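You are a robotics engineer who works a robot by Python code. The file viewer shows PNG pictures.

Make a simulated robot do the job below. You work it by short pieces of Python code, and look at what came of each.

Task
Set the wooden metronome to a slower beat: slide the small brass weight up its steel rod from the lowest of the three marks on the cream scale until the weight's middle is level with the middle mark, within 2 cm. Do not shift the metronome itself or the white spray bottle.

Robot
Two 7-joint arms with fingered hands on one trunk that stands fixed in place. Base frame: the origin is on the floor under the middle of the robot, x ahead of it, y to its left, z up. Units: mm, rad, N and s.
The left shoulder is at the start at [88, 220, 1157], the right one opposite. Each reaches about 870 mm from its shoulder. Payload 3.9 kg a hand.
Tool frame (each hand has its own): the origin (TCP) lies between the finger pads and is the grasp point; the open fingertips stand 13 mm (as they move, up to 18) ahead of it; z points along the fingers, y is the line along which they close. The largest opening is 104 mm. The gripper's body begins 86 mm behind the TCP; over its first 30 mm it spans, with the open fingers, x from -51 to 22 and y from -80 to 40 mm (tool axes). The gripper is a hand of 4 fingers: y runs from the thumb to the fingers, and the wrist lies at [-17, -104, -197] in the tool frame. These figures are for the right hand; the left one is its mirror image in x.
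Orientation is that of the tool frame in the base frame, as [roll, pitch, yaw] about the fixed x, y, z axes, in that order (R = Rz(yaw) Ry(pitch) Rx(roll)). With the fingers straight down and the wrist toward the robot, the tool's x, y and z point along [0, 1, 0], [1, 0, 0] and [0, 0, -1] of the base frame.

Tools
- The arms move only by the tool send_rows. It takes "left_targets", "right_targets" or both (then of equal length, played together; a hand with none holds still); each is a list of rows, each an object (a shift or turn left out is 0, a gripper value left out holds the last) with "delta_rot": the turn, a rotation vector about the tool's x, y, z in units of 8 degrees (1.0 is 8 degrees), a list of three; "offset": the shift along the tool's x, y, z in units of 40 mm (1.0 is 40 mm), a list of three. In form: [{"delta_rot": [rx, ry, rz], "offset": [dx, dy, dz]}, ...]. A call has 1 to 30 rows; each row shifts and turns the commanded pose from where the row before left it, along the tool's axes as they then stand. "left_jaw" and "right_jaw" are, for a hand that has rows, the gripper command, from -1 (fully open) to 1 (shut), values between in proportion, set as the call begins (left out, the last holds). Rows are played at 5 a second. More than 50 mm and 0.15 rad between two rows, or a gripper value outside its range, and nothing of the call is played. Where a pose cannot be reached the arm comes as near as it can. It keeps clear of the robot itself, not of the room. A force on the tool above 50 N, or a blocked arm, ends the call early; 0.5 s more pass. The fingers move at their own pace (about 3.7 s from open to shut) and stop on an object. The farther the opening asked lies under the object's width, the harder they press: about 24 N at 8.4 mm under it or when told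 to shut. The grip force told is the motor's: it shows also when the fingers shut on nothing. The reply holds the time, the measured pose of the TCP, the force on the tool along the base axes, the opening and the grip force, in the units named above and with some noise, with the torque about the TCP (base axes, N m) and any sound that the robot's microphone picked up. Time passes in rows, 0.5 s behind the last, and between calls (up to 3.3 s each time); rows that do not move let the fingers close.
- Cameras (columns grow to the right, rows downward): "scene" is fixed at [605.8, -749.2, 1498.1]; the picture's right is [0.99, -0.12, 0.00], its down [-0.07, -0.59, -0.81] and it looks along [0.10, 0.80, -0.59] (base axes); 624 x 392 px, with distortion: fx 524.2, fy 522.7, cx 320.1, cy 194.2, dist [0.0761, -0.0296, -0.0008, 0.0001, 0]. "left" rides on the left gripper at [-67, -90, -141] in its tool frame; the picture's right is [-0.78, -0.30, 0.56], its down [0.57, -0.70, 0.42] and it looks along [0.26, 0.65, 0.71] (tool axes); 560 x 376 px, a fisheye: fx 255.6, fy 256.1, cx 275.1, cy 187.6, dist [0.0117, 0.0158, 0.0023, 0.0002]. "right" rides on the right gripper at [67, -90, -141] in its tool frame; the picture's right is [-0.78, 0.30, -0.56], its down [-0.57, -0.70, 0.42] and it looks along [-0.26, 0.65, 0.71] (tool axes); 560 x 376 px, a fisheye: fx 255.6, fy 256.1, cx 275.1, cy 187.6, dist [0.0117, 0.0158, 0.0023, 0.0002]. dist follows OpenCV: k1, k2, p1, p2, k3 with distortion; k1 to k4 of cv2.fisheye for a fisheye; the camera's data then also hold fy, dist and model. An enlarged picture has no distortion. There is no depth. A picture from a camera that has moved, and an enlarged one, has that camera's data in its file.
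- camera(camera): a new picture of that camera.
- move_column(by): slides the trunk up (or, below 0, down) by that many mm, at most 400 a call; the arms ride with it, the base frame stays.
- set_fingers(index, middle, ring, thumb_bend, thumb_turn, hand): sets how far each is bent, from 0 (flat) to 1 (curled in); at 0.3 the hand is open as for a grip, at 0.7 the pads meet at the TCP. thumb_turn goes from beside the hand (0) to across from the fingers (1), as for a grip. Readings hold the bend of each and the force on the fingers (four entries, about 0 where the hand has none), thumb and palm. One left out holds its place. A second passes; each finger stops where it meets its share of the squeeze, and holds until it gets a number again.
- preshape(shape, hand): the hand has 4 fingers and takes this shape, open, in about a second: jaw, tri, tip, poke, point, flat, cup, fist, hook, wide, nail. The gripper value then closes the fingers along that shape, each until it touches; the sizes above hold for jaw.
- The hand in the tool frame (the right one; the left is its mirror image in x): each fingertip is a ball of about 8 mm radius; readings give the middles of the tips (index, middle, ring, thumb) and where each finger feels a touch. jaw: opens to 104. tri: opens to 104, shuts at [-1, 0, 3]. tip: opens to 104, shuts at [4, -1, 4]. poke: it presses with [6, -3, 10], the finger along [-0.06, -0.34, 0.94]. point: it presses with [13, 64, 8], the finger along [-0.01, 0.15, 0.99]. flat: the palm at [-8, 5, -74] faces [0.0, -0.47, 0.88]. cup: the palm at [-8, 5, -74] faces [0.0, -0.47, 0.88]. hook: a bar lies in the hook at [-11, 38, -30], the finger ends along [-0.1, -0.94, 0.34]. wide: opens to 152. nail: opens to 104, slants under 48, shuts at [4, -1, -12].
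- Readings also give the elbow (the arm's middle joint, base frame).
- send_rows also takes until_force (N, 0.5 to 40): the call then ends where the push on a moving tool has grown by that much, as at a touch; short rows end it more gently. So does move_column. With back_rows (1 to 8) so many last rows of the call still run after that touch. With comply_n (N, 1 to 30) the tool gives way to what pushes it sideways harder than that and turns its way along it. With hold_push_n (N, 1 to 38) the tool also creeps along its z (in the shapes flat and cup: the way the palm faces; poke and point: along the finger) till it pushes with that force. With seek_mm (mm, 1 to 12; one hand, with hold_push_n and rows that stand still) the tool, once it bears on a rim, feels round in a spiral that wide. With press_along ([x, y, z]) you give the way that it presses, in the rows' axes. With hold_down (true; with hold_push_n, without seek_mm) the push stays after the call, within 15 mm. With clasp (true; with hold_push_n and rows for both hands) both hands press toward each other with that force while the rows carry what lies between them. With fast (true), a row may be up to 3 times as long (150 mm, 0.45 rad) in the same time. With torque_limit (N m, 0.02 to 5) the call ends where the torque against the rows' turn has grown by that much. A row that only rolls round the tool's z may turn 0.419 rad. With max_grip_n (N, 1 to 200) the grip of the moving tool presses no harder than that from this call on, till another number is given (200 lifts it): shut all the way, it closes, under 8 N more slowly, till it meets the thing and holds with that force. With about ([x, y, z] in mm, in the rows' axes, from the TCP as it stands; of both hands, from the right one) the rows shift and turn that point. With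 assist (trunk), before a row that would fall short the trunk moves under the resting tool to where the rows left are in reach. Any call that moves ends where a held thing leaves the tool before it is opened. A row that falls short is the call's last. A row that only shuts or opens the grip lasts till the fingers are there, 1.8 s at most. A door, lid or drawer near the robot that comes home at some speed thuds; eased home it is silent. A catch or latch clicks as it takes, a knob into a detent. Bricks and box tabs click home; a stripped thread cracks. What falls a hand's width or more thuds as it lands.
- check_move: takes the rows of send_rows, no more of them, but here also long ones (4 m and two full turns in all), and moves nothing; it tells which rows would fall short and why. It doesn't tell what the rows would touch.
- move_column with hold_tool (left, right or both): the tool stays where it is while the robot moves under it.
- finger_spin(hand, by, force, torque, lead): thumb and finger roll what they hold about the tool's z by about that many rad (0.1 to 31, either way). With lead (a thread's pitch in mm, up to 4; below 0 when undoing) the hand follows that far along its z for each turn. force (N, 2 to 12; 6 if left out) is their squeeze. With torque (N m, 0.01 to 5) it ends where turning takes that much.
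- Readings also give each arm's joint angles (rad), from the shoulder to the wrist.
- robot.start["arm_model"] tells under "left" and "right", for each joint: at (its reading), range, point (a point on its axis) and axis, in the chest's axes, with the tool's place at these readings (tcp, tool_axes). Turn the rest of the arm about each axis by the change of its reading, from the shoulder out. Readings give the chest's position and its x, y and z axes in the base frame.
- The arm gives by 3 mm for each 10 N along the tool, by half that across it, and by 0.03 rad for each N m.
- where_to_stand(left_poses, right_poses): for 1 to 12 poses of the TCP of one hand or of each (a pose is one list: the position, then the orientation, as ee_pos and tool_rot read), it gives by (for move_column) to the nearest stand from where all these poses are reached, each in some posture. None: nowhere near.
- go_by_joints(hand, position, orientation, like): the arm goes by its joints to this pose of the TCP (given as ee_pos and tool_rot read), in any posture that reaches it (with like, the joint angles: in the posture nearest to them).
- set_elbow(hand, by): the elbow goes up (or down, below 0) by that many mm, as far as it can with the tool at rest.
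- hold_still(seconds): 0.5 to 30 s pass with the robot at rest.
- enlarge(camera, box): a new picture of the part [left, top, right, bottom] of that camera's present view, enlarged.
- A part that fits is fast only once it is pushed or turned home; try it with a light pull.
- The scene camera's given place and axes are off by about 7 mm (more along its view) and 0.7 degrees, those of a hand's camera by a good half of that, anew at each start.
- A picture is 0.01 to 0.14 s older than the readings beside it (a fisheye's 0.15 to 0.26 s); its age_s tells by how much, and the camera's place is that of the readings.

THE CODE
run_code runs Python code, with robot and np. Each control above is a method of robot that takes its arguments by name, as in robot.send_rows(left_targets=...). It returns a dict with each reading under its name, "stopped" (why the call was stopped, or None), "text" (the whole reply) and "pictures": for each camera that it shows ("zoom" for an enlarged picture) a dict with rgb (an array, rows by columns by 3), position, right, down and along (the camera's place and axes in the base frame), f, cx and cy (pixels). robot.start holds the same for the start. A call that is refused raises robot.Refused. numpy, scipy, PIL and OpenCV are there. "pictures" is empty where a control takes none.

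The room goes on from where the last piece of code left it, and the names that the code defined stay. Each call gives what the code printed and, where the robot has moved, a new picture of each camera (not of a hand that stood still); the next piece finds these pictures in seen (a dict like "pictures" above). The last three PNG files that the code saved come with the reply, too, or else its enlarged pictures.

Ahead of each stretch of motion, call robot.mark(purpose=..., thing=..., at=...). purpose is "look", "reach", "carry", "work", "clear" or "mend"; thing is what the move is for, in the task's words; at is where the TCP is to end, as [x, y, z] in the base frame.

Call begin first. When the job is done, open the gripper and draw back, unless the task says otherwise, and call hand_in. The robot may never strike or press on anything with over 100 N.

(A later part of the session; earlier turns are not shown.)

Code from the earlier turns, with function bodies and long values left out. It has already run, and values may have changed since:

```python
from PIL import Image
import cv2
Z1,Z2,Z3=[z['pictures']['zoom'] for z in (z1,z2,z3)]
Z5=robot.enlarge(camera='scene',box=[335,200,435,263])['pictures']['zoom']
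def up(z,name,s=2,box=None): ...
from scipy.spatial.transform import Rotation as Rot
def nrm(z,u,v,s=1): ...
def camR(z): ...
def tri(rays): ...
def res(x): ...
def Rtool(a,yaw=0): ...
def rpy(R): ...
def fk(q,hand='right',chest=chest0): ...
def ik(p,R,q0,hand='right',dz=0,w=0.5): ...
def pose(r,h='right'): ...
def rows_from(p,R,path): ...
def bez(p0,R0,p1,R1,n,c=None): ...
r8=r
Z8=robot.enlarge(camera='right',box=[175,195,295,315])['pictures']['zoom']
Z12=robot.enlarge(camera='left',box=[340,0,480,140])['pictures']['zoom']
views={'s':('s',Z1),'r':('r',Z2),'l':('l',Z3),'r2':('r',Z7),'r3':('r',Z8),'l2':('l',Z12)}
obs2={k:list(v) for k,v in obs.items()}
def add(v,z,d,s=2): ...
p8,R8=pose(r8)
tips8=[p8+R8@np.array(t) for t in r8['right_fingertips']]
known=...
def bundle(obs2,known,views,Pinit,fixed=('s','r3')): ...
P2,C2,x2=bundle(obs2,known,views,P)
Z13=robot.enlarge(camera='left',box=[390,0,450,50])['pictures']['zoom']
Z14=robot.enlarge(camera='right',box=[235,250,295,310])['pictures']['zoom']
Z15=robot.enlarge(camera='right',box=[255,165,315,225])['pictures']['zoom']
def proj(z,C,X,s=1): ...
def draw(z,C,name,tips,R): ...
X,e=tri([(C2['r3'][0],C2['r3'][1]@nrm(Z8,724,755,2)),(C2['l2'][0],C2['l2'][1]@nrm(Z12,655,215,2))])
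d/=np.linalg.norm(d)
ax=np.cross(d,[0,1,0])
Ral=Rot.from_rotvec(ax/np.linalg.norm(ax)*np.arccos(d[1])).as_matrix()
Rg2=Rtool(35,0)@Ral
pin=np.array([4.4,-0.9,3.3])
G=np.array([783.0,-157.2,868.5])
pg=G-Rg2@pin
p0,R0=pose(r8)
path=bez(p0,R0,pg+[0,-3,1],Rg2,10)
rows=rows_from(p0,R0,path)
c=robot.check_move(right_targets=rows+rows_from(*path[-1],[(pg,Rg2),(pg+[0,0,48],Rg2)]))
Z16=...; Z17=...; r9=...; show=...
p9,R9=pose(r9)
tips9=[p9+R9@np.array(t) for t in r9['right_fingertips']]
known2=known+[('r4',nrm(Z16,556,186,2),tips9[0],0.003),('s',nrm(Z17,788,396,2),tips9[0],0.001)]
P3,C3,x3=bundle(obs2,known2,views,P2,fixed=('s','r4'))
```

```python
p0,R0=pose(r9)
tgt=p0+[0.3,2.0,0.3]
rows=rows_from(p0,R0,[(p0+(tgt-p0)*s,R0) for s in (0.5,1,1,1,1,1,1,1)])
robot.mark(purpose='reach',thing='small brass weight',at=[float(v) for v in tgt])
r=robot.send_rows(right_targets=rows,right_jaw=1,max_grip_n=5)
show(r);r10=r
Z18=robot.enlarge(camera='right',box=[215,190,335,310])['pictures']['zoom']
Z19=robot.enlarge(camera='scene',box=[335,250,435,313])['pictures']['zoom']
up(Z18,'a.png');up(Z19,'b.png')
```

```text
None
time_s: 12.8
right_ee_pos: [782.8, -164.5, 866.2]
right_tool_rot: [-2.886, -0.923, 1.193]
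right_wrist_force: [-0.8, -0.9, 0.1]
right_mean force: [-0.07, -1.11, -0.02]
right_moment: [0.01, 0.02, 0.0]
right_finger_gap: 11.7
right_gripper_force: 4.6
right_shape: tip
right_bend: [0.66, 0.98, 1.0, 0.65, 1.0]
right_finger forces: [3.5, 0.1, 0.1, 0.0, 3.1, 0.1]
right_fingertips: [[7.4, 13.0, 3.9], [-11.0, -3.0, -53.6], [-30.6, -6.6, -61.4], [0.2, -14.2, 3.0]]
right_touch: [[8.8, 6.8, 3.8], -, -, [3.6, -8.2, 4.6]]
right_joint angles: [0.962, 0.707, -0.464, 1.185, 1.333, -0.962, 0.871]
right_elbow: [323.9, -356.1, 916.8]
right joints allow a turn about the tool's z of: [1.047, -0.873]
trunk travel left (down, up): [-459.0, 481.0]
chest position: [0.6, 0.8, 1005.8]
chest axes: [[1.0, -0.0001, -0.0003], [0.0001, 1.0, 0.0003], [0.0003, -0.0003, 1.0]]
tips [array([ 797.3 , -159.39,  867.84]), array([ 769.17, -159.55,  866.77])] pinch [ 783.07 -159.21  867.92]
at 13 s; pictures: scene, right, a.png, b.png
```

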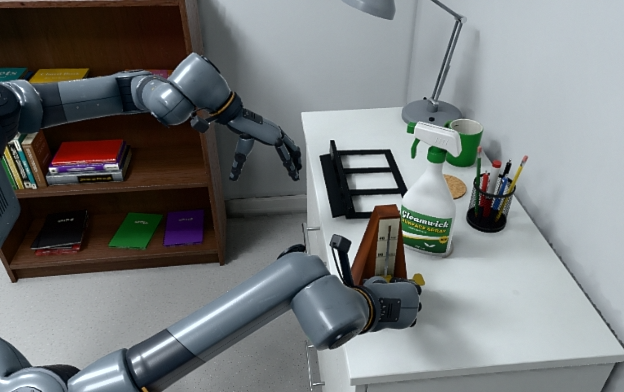

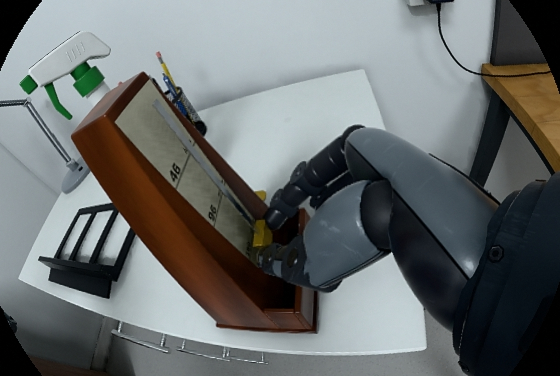

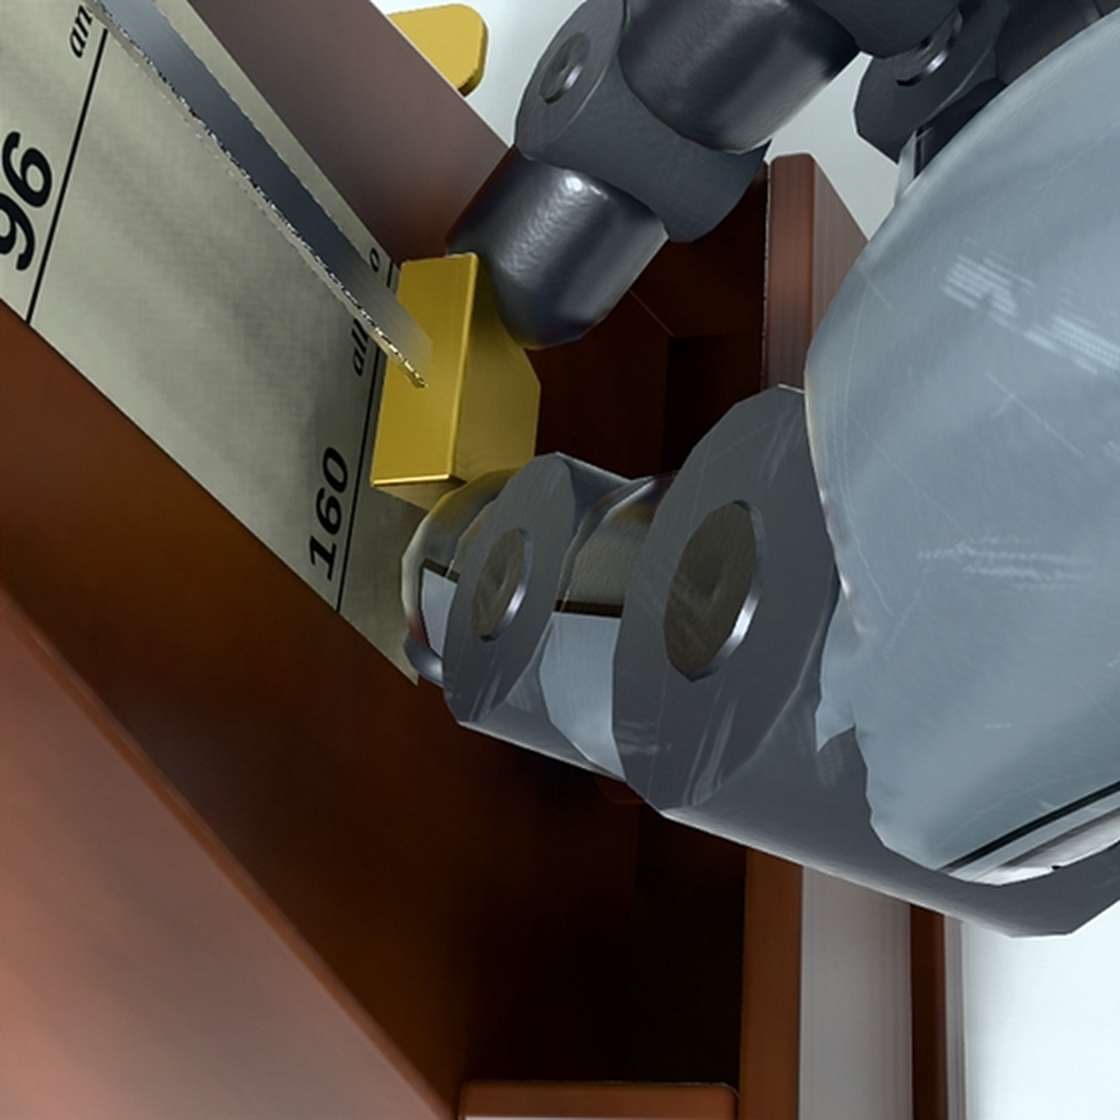

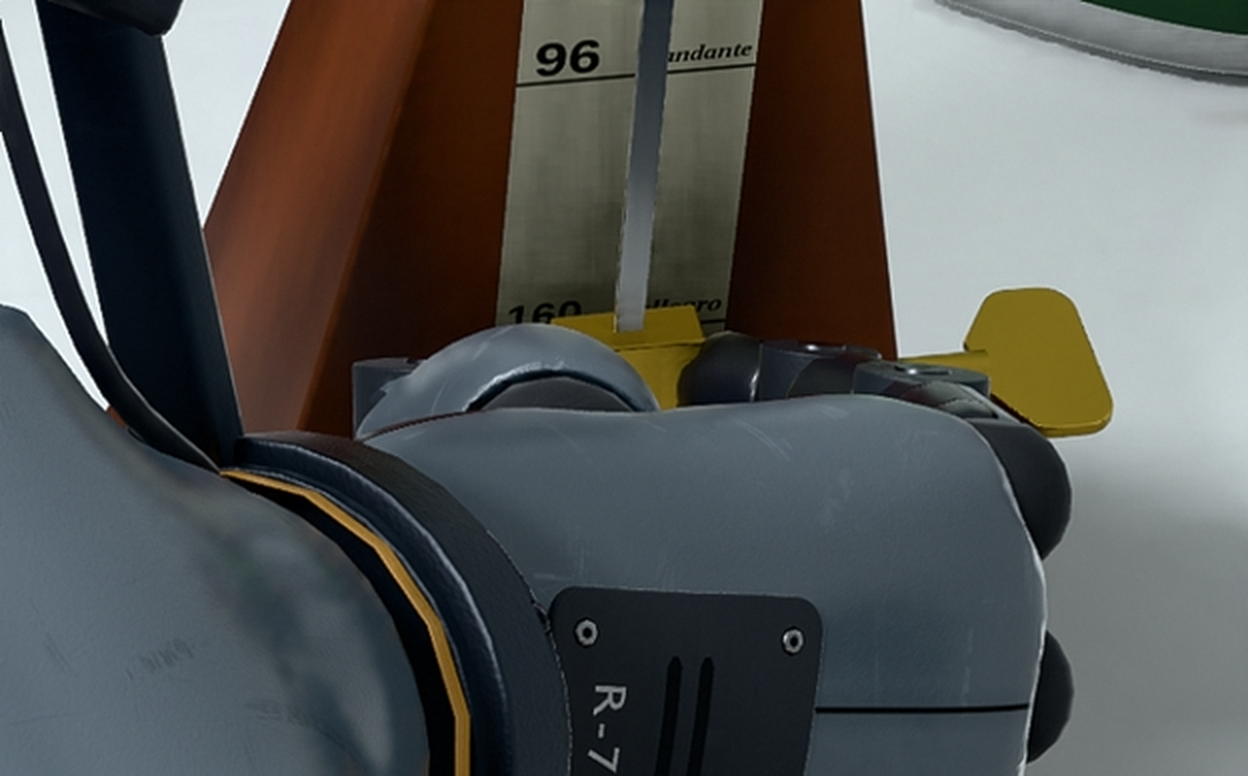

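```python
p0,R0=pose(r10)
rows=rows_from(p0,R0,[(p0+np.array([0.01,0.01,1])*h,R0) for h in (1.5,4,7,10,13,15)])
robot.mark(purpose='work',thing='small brass weight',at=[float(v) for v in p0+[0.5,0.5,45]])
r=robot.send_rows(right_targets=rows,until_force=4.5)
show(r);r11=r
Z20=robot.enlarge(camera='right',box=[215,190,335,310])['pictures']['zoom']
Z21=robot.enlarge(camera='scene',box=[335,250,435,313])['pictures']['zoom']
up(Z20,'a.png');up(Z21,'b.png')
```

```text
None
time_s: 15.1
right_ee_pos: [782.1, -164.1, 883.0]
right_tool_rot: [-2.886, -0.923, 1.193]
right_wrist_force: [0.2, -2.5, 0.5]
right_moment: [0.02, 0.01, 0.02]
right_finger_gap: 13.0
right_gripper_force: 5.0
right_shape: tip
right_bend: [0.67, 1.0, 1.0, 0.65, 1.0]
right_finger forces: [3.8, 0.0, 0.0, 0.0, 3.9, 0.1]
right_fingertips: [[8.1, 12.2, 4.3], [-11.2, -1.9, -56.1], [-30.8, -4.9, -63.0], [-0.9, -12.6, 1.8]]
right_touch: [[9.2, 7.4, 3.5], -, -, [3.9, -9.0, 3.9]]
right_joint angles: [0.984, 0.712, -0.461, 1.189, 1.332, -0.984, 0.89]
right_elbow: [328.0, -356.3, 923.5]
right joints allow a turn about the tool's z of: [1.047, -0.873]
trunk travel left (down, up): [-459.0, 481.0]
chest position: [0.5, 0.7, 1005.8]
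chest axes: [[1.0, -0.0002, -0.0002], [0.0002, 1.0, 0.0004], [0.0002, -0.0004, 1.0]]
tips [array([ 795.99, -158.14,  885.09]), array([ 769.72, -161.01,  883.15])] pinch [ 782.37 -158.81  884.72]
at 15 s; pictures: scene, right, a.png, b.png
```

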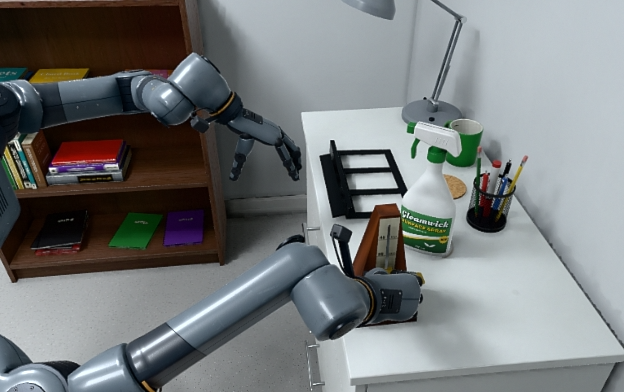

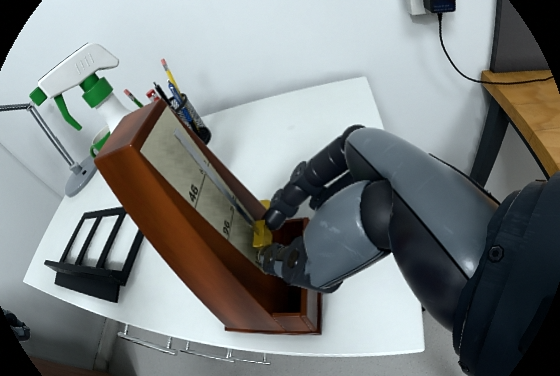

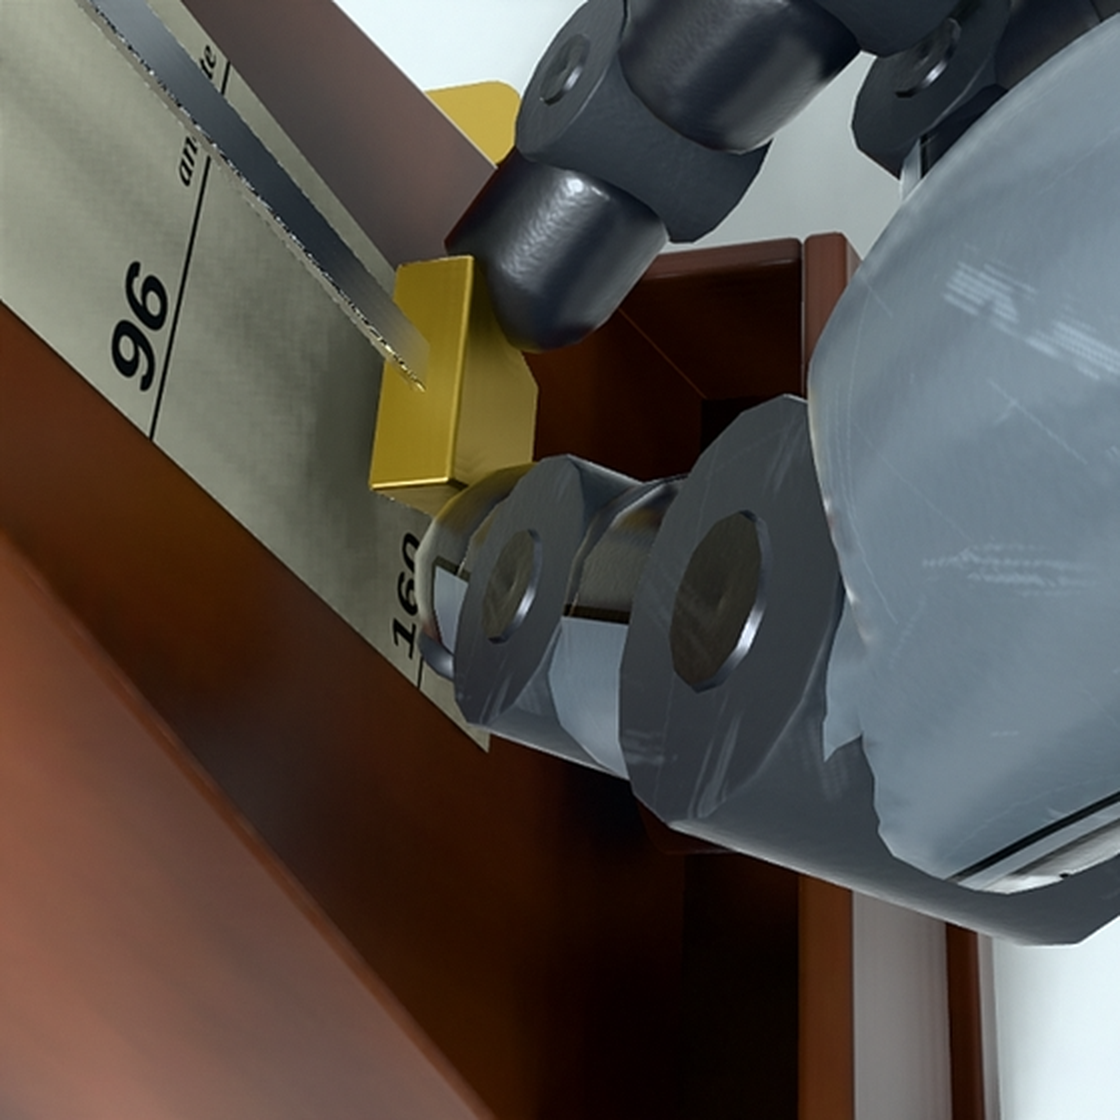

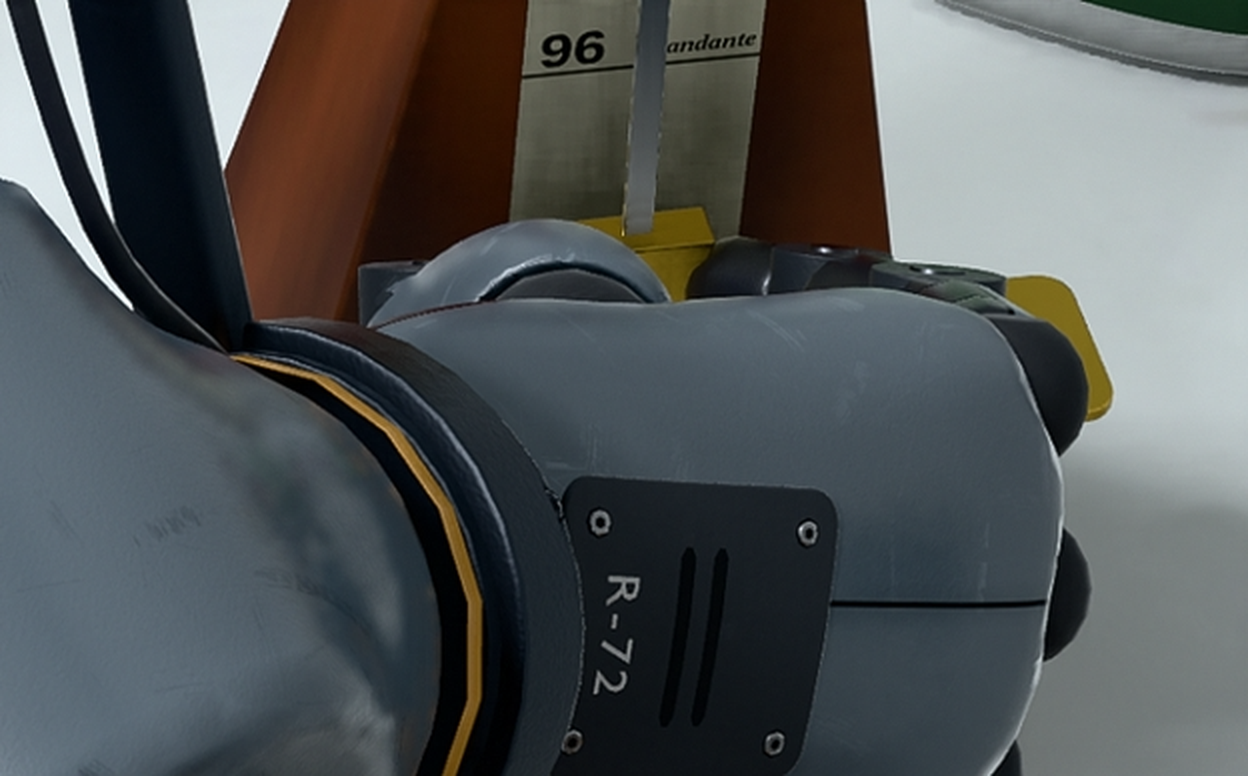

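```python
Z22=robot.enlarge(camera='scene',box=[335,200,435,263])['pictures']['zoom']
Z23=robot.enlarge(camera='left',box=[340,0,480,140])['pictures']['zoom']
Z24=robot.enlarge(camera='scene',box=[320,190,460,340])['pictures']['zoom']
def shift(A,B,u,v,h=14,s=14):
    a=cv2.cvtColor(A['rgb'],cv2.COLOR_RGB2GRAY).astype(np.float32);b=cv2.cvtColor(B['rgb'],cv2.COLOR_RGB2GRAY).astype(np.float32)
    a=np.pad(a,40,mode='edge');b=np.pad(b,40,mode='edge');u+=40;v+=40
    m=cv2.matchTemplate(b[v-h-s:v+h+s+1,u-h-s:u+h+s+1],a[v-h:v+h+1,u-h:u+h+1],cv2.TM_CCOEFF_NORMED)
    mm=cv2.resize(m,None,fx=10,fy=10,interpolation=cv2.INTER_CUBIC);y,x=np.unravel_index(mm.argmax(),mm.shape)
    return np.array([(x+.5)/10-.5-s,(y+.5)/10-.5-s,m.max()])
for n,(u,v) in {'stl':(279,121),'str':(404,112),'46':(293,236),'96':(284,337),'bottle':(585,277)}.items(): print(n,shift(Z5,Z22,u,v))
for n,(u,v) in {'bbl':(164,470),'bfl':(333,345),'bbr':(58,396),'cab':(490,306)}.items(): print(n,shift(Z12,Z23,u,v))
for n,(u,v) in {'bbl':(192,242),'bfr':(379,338),'top':(275,42)}.items(): print(n,shift(Z1,Z24,u,v,6,6))
def blend(A,B,name):
    a=cv2.cvtColor(A['rgb'],cv2.COLOR_RGB2GRAY);b=cv2.cvtColor(B['rgb'],cv2.COLOR_RGB2GRAY)
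    up({'rgb':np.dstack([a,b,b])},name)
blend(Z5,Z22,'a.png');blend(Z12,Z23,'b.png');blend(Z1,Z24,'c.png')
```

```text
stl [ 2.65 -4.65  0.98]
str [ 1.35 -5.55  0.86]
46 [ 2.55 -4.65  0.94]
96 [ 2.45 -4.45  0.9 ]
bottle [0.05 0.05 1.  ]
bbl [-2.05  1.15  1.  ]
bfl [-4.55  0.65  0.99]
bbr [-3.35  2.45  0.99]
cab [-1.35  0.55  1.  ]
bbl [5.35 3.45 0.65]
bfr [ 0.95 -2.55  0.93]
top [ 0.45 -1.75  0.98]
at 15 s; pictures: a.png, b.png, c.png
```

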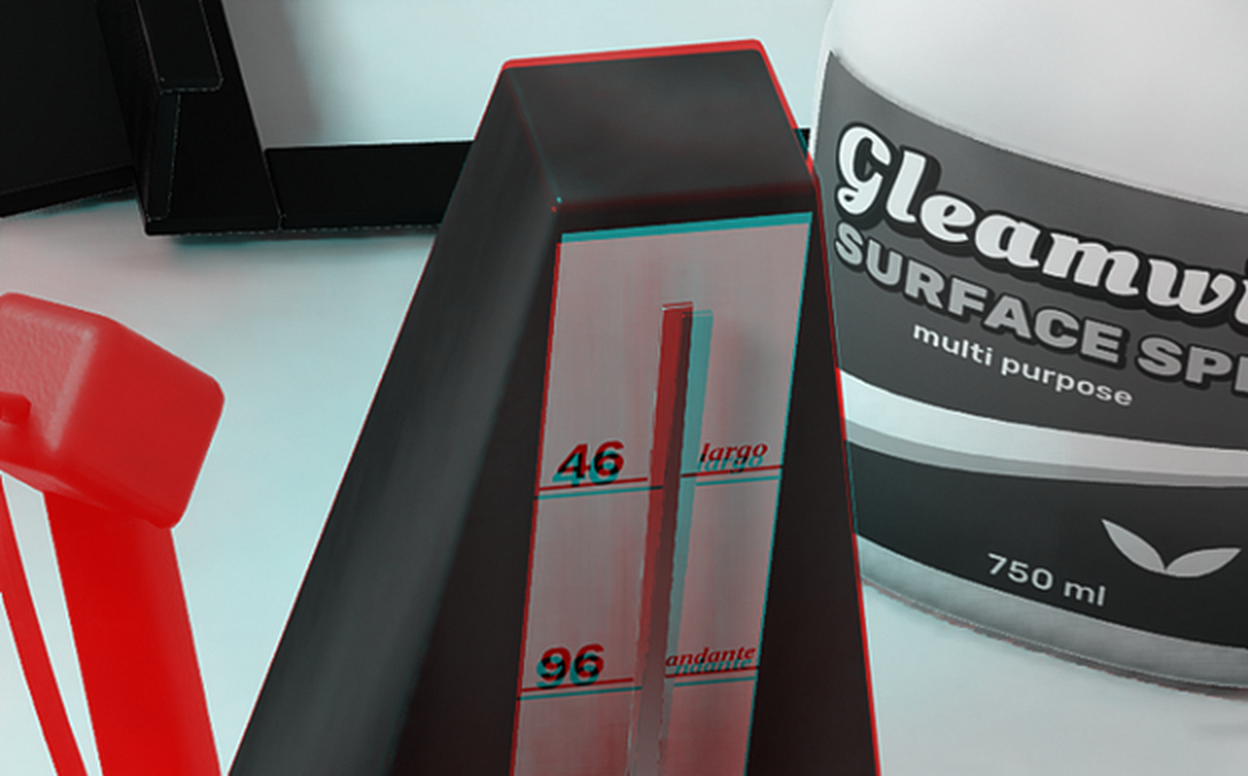

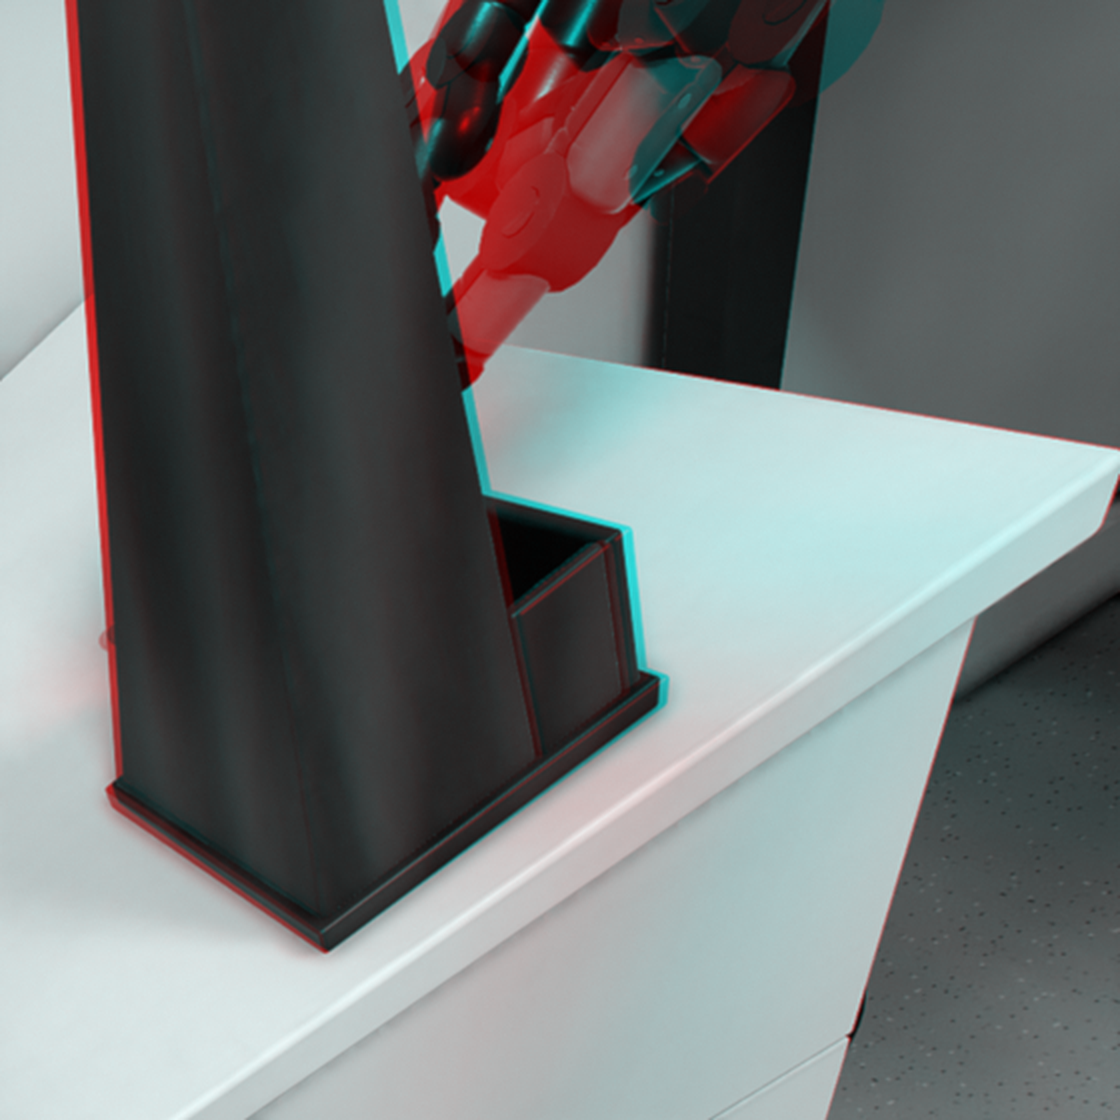

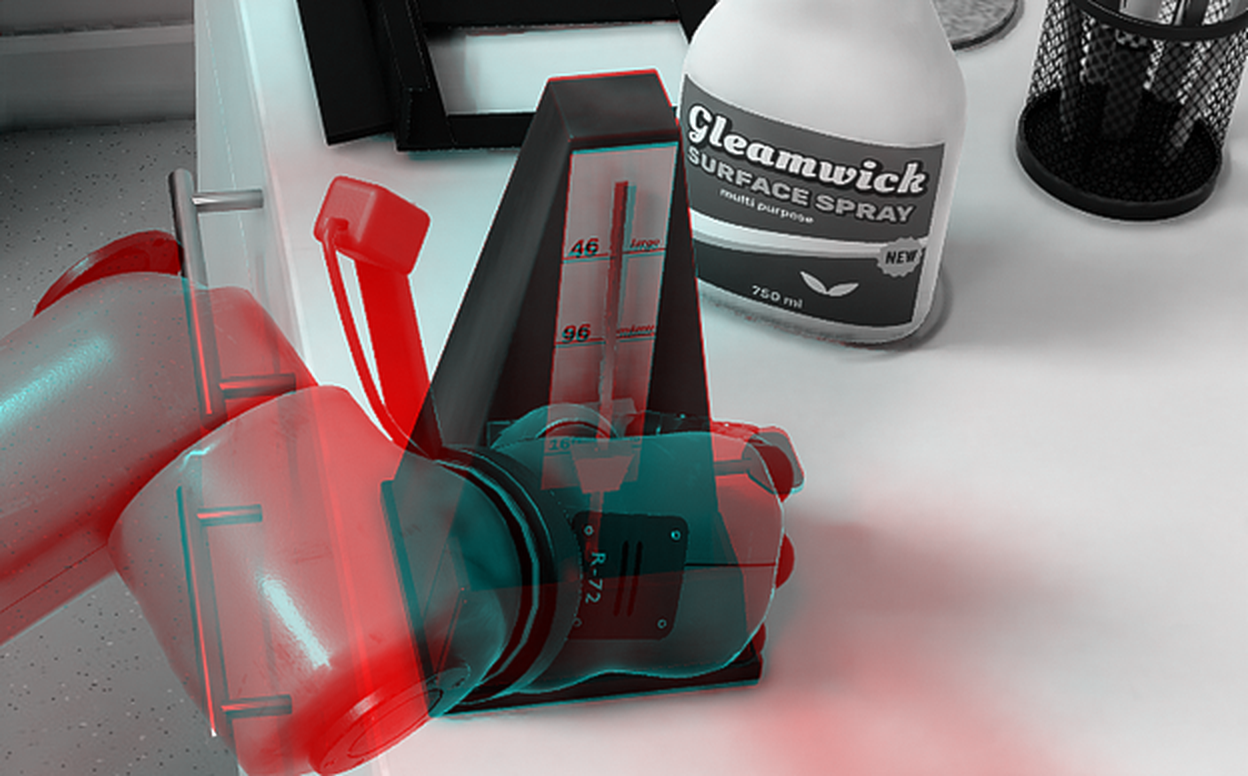

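```python
p0,R0=pose(r11)
hs=(2,5.5,9.5,13.5,17.5,21.5,25,27.5,28.5)
rows=rows_from(p0,R0,[(p0+np.array([0.03*h,-0.8*min(1,h/6),h]),R0) for h in hs])
robot.mark(purpose='work',thing='small brass weight',at=[float(v) for v in p0+[0.9,-0.8,28.5]])
r=robot.send_rows(right_targets=rows,until_force=4.5)
show(r);r12=r
Z25=robot.enlarge(camera='right',box=[215,190,335,310])['pictures']['zoom']
Z26=robot.enlarge(camera='scene',box=[335,200,435,263])['pictures']['zoom']
for n,(u,v) in {'stl':(279,121),'46':(293,236),'bottle':(585,277)}.items(): print(n,shift(Z5,Z26,u,v))
up(Z25,'a.png');up(Z26,'b.png')
```

```text
None
time_s: 17.2
right_ee_pos: [783.8, -163.3, 909.5]
right_tool_rot: [-2.886, -0.923, 1.193]
right_wrist_force: [0.3, -0.8, -1.3]
right_moment: [-0.02, 0.03, -0.01]
right_finger_gap: 12.8
right_gripper_force: 5.2
right_shape: tip
right_bend: [0.67, 1.0, 1.0, 0.65, 1.0]
right_finger forces: [3.4, 0.1, 0.0, 0.0, 3.7, 0.0]
right_fingertips: [[8.1, 12.2, 4.3], [-11.2, -1.9, -56.1], [-30.8, -4.9, -63.0], [0.1, -14.3, 1.6]]
right_touch: [[9.4, 6.9, 4.5], -, -, [5.3, -9.1, 2.8]]
right_joint angles: [1.025, 0.724, -0.449, 1.19, 1.333, -1.025, 0.913]
right_elbow: [332.8, -358.0, 936.8]
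right joints allow a turn about the tool's z of: [0.873, -0.873]
trunk travel left (down, up): [-459.0, 481.0]
chest position: [0.6, 0.8, 1005.8]
chest axes: [[1.0, 0.0, -0.0003], [0.0, 1.0, 0.0003], [0.0003, -0.0003, 1.0]]
tips [array([ 797.69, -157.34,  911.59]), array([ 769.98, -159.52,  910.83])] pinch [ 784.07 -158.01  911.22]
stl [ 2.35 -5.85  0.99]
46 [ 2.25 -5.75  0.96]
bottle [0.05 0.05 1.  ]
at 17 s; pictures: scene, right, a.png, b.png
```

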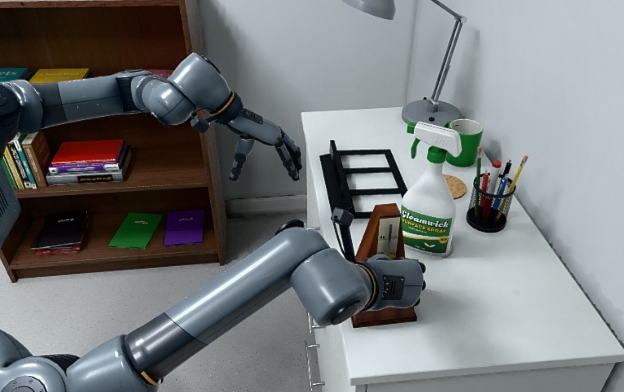

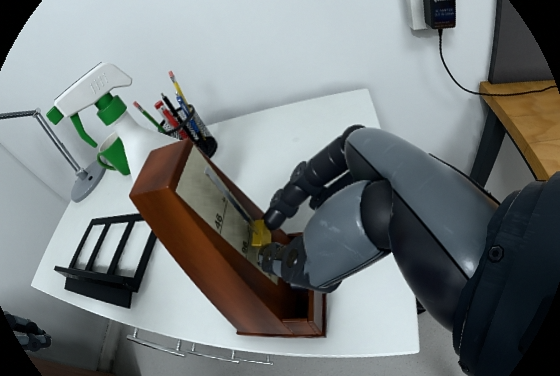

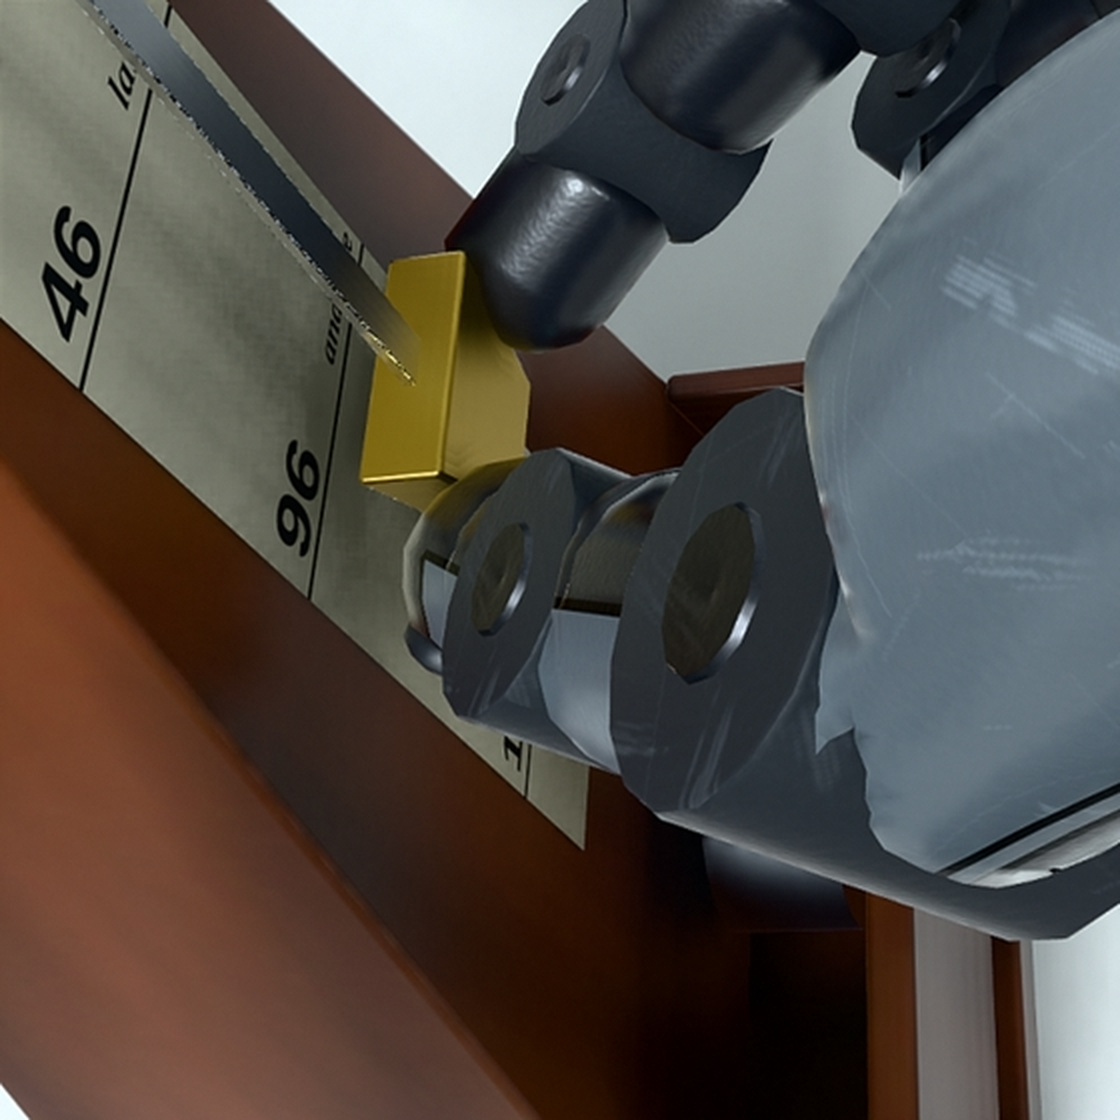

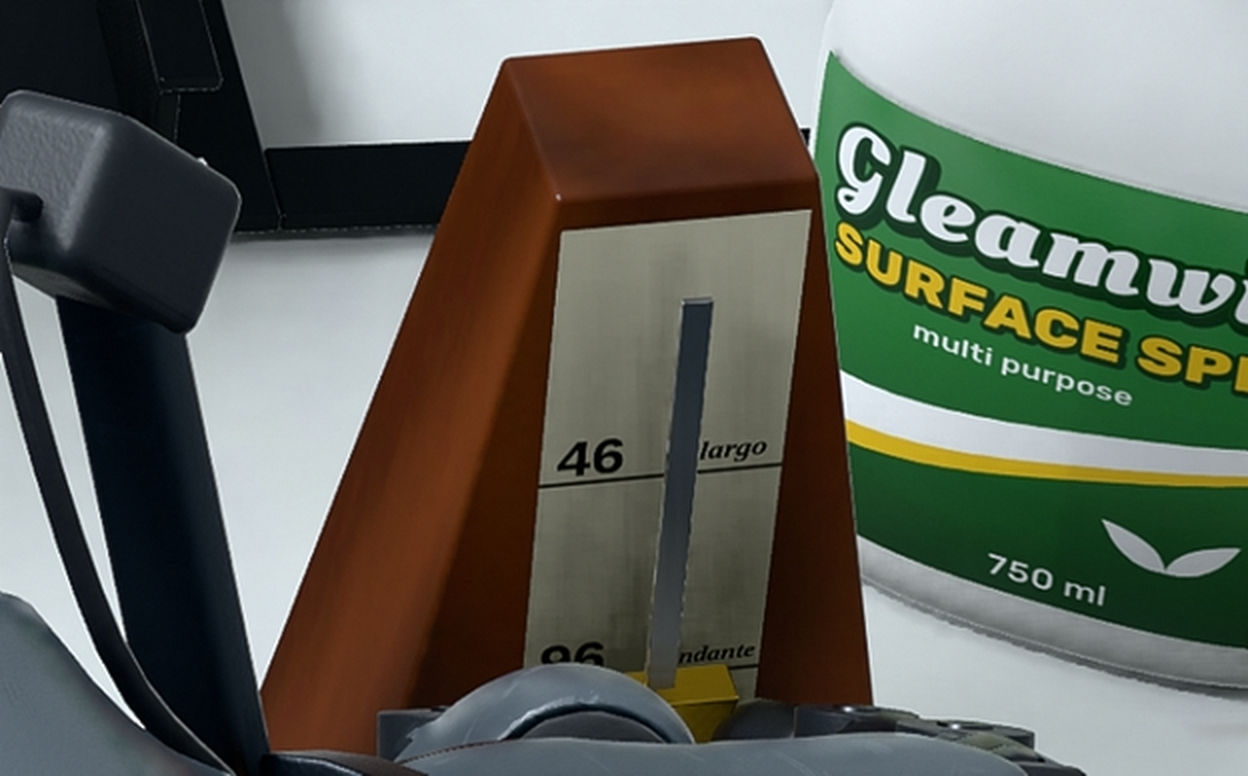

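```python
p0,R0=pose(r12)
pe=p0+[-40,-130,45]
path=[(p0,R0)]*3+bez(p0,R0,pe,R0,12,p0+[0,-70,10])
rows=rows_from(p0,R0,path)
c=robot.check_move(right_targets=rows);print(c['text'])
if 'every row is in reach' in c['text']:
    robot.mark(purpose='clear',thing='small brass weight',at=[float(v) for v in pe])
    r=robot.send_rows(right_targets=rows,right_jaw=-1)
    show(r);r13=r
    Z27=robot.enlarge(camera='scene',box=[335,228,435,291])['pictures']['zoom']
    Z28=robot.enlarge(camera='scene',box=[335,200,435,263])['pictures']['zoom']
    Z29=robot.enlarge(camera='right',box=[140,185,260,305])['pictures']['zoom']
    for n,(u,v) in {'stl':(279,121),'46':(293,236),'bottle':(585,277)}.items(): print(n,shift(Z5,Z28,u,v))
    up(Z27,'a.png');up(Z29,'b.png')
```

```text
every row is in reach
right fingertips at the last pose, as now bent (base frame): [[758.0, -288.0, 957.0], [737.0, -345.0, 979.0], [730.0, -361.0, 969.0], [731.0, -290.0, 956.0]]
None
time_s: 22.5
right_ee_pos: [743.9, -293.5, 954.6]
right_tool_rot: [-2.886, -0.923, 1.193]
right_wrist_force: [0.5, -0.7, -0.3]
right_moment: [0.03, 0.0, -0.01]
right_finger_gap: 96.2
right_gripper_force: 0.1
right_shape: tip
right_bend: [0.31, 0.93, 0.95, 0.36, 0.98]
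right_finger forces: [0.0, 0.0, 0.0, 0.0, 0.0, 0.0]
right_fingertips: [[11.8, 57.9, 3.0], [-10.9, -2.3, -45.8], [-30.2, -6.9, -54.1], [0.0, -59.9, 0.4]]
right_joint angles: [0.963, 0.941, -0.284, 1.19, 1.529, -1.197, 0.744]
right_elbow: [295.5, -412.9, 956.6]
right joints allow a turn about the tool's z of: [1.047, -0.873]
trunk travel left (down, up): [-459.0, 481.0]
chest position: [0.4, 0.9, 1006.4]
chest axes: [[1.0, 0.0, -0.0001], [0.0, 1.0, 0.0001], [0.0001, -0.0001, 1.0]]
tips [array([ 803.05, -294.26,  953.42]), array([ 685.6 , -283.02,  963.5 ])] pinch [ 744.17 -288.21  956.32]
stl [ 2.95 -3.25  0.99]
46 [ 2.65 -3.45  0.92]
bottle [0.05 0.05 1.  ]
at 23 s; pictures: scene, right, a.png, b.png
```

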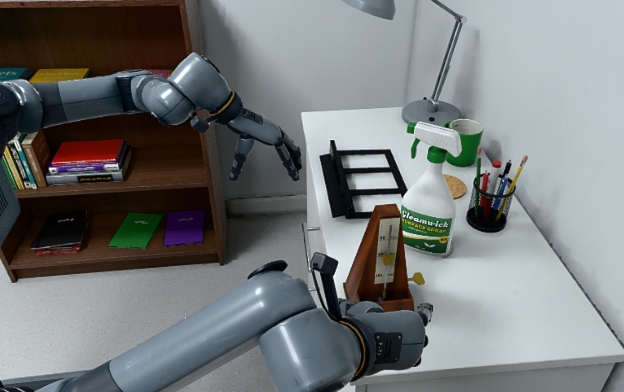

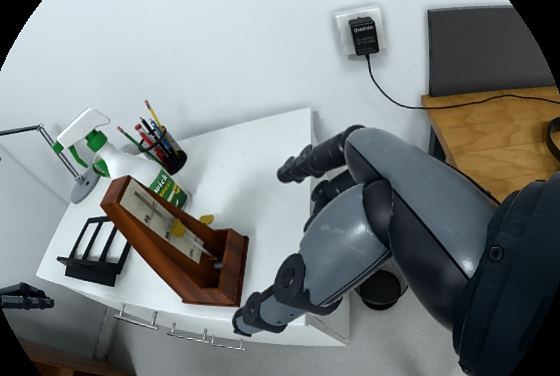

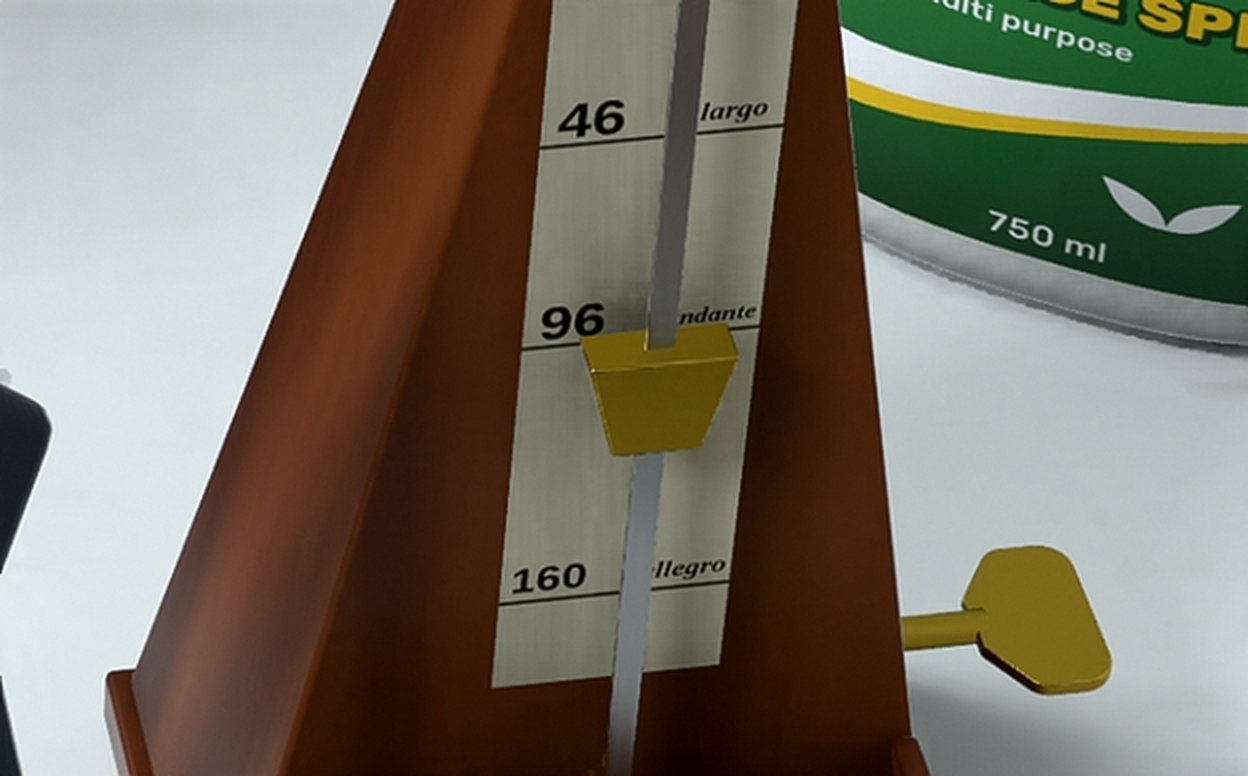

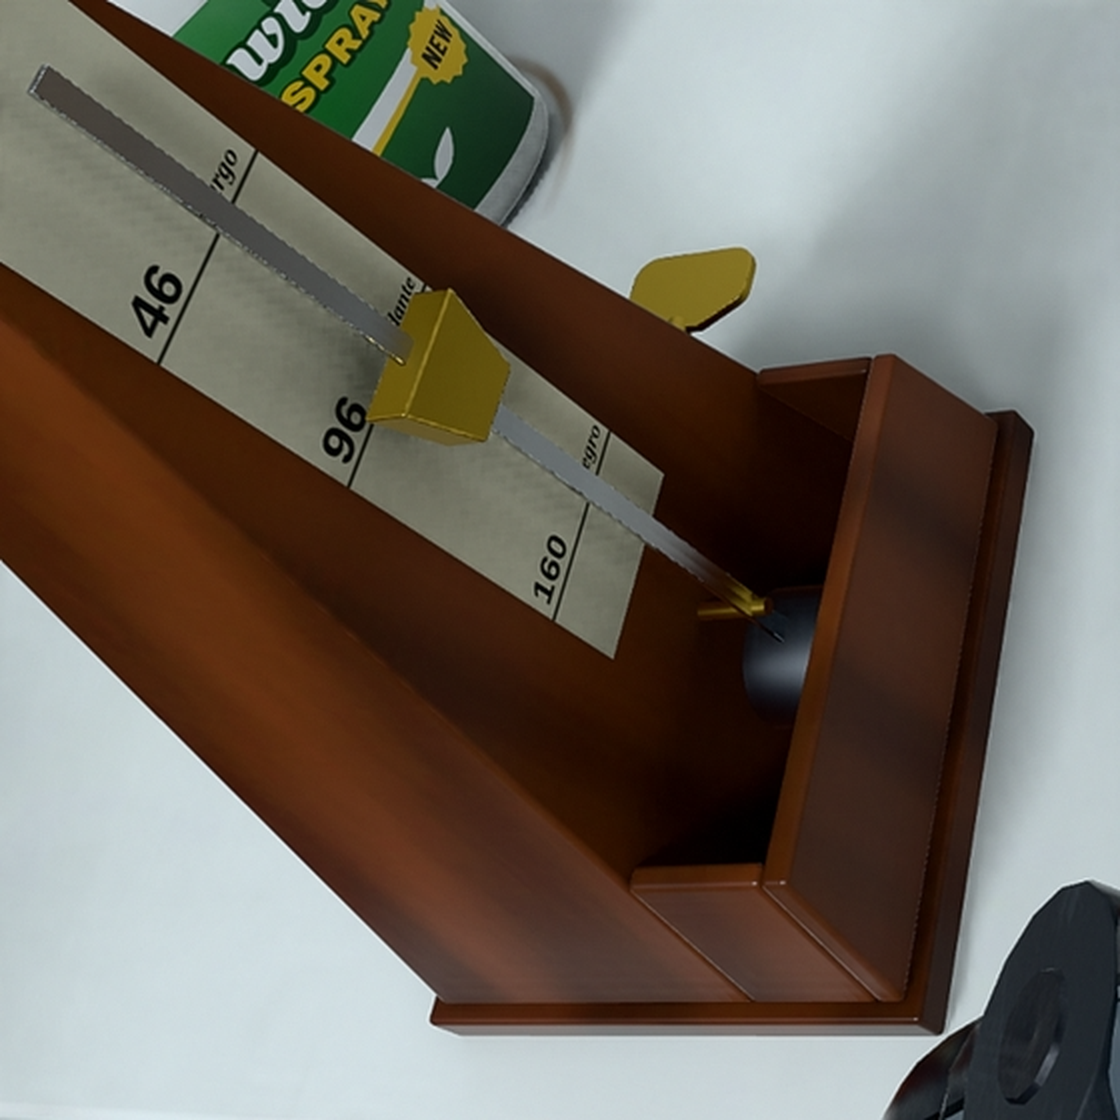

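```python
Cs=C3['s']
def onplane(z,u,v,y):
    d=Cs[1]@nrm(z,u,v,2);return Cs[0]+d*(y-Cs[0][1])/d[1]
dy=1.4
m=np.mean([onplane(Z27,521,350,-145.6+dy),onplane(Z27,759,326,-145.6+dy)],0)
w=np.mean([onplane(Z27,u,v,-158.2+dy) for u,v in((592,372),(739,358),(613,456),(700,447))],0)
print(m,w,'weight middle minus mark',w[2]-m[2])
```

```text
[ 784.2  -144.2   915.18] [ 784.19 -156.8   914.46] weight middle minus mark -0.7205398158164371
at 23 s; pictures: none, as the robot has not moved
```

Request:
hand_in()

```text
Handed in.
```

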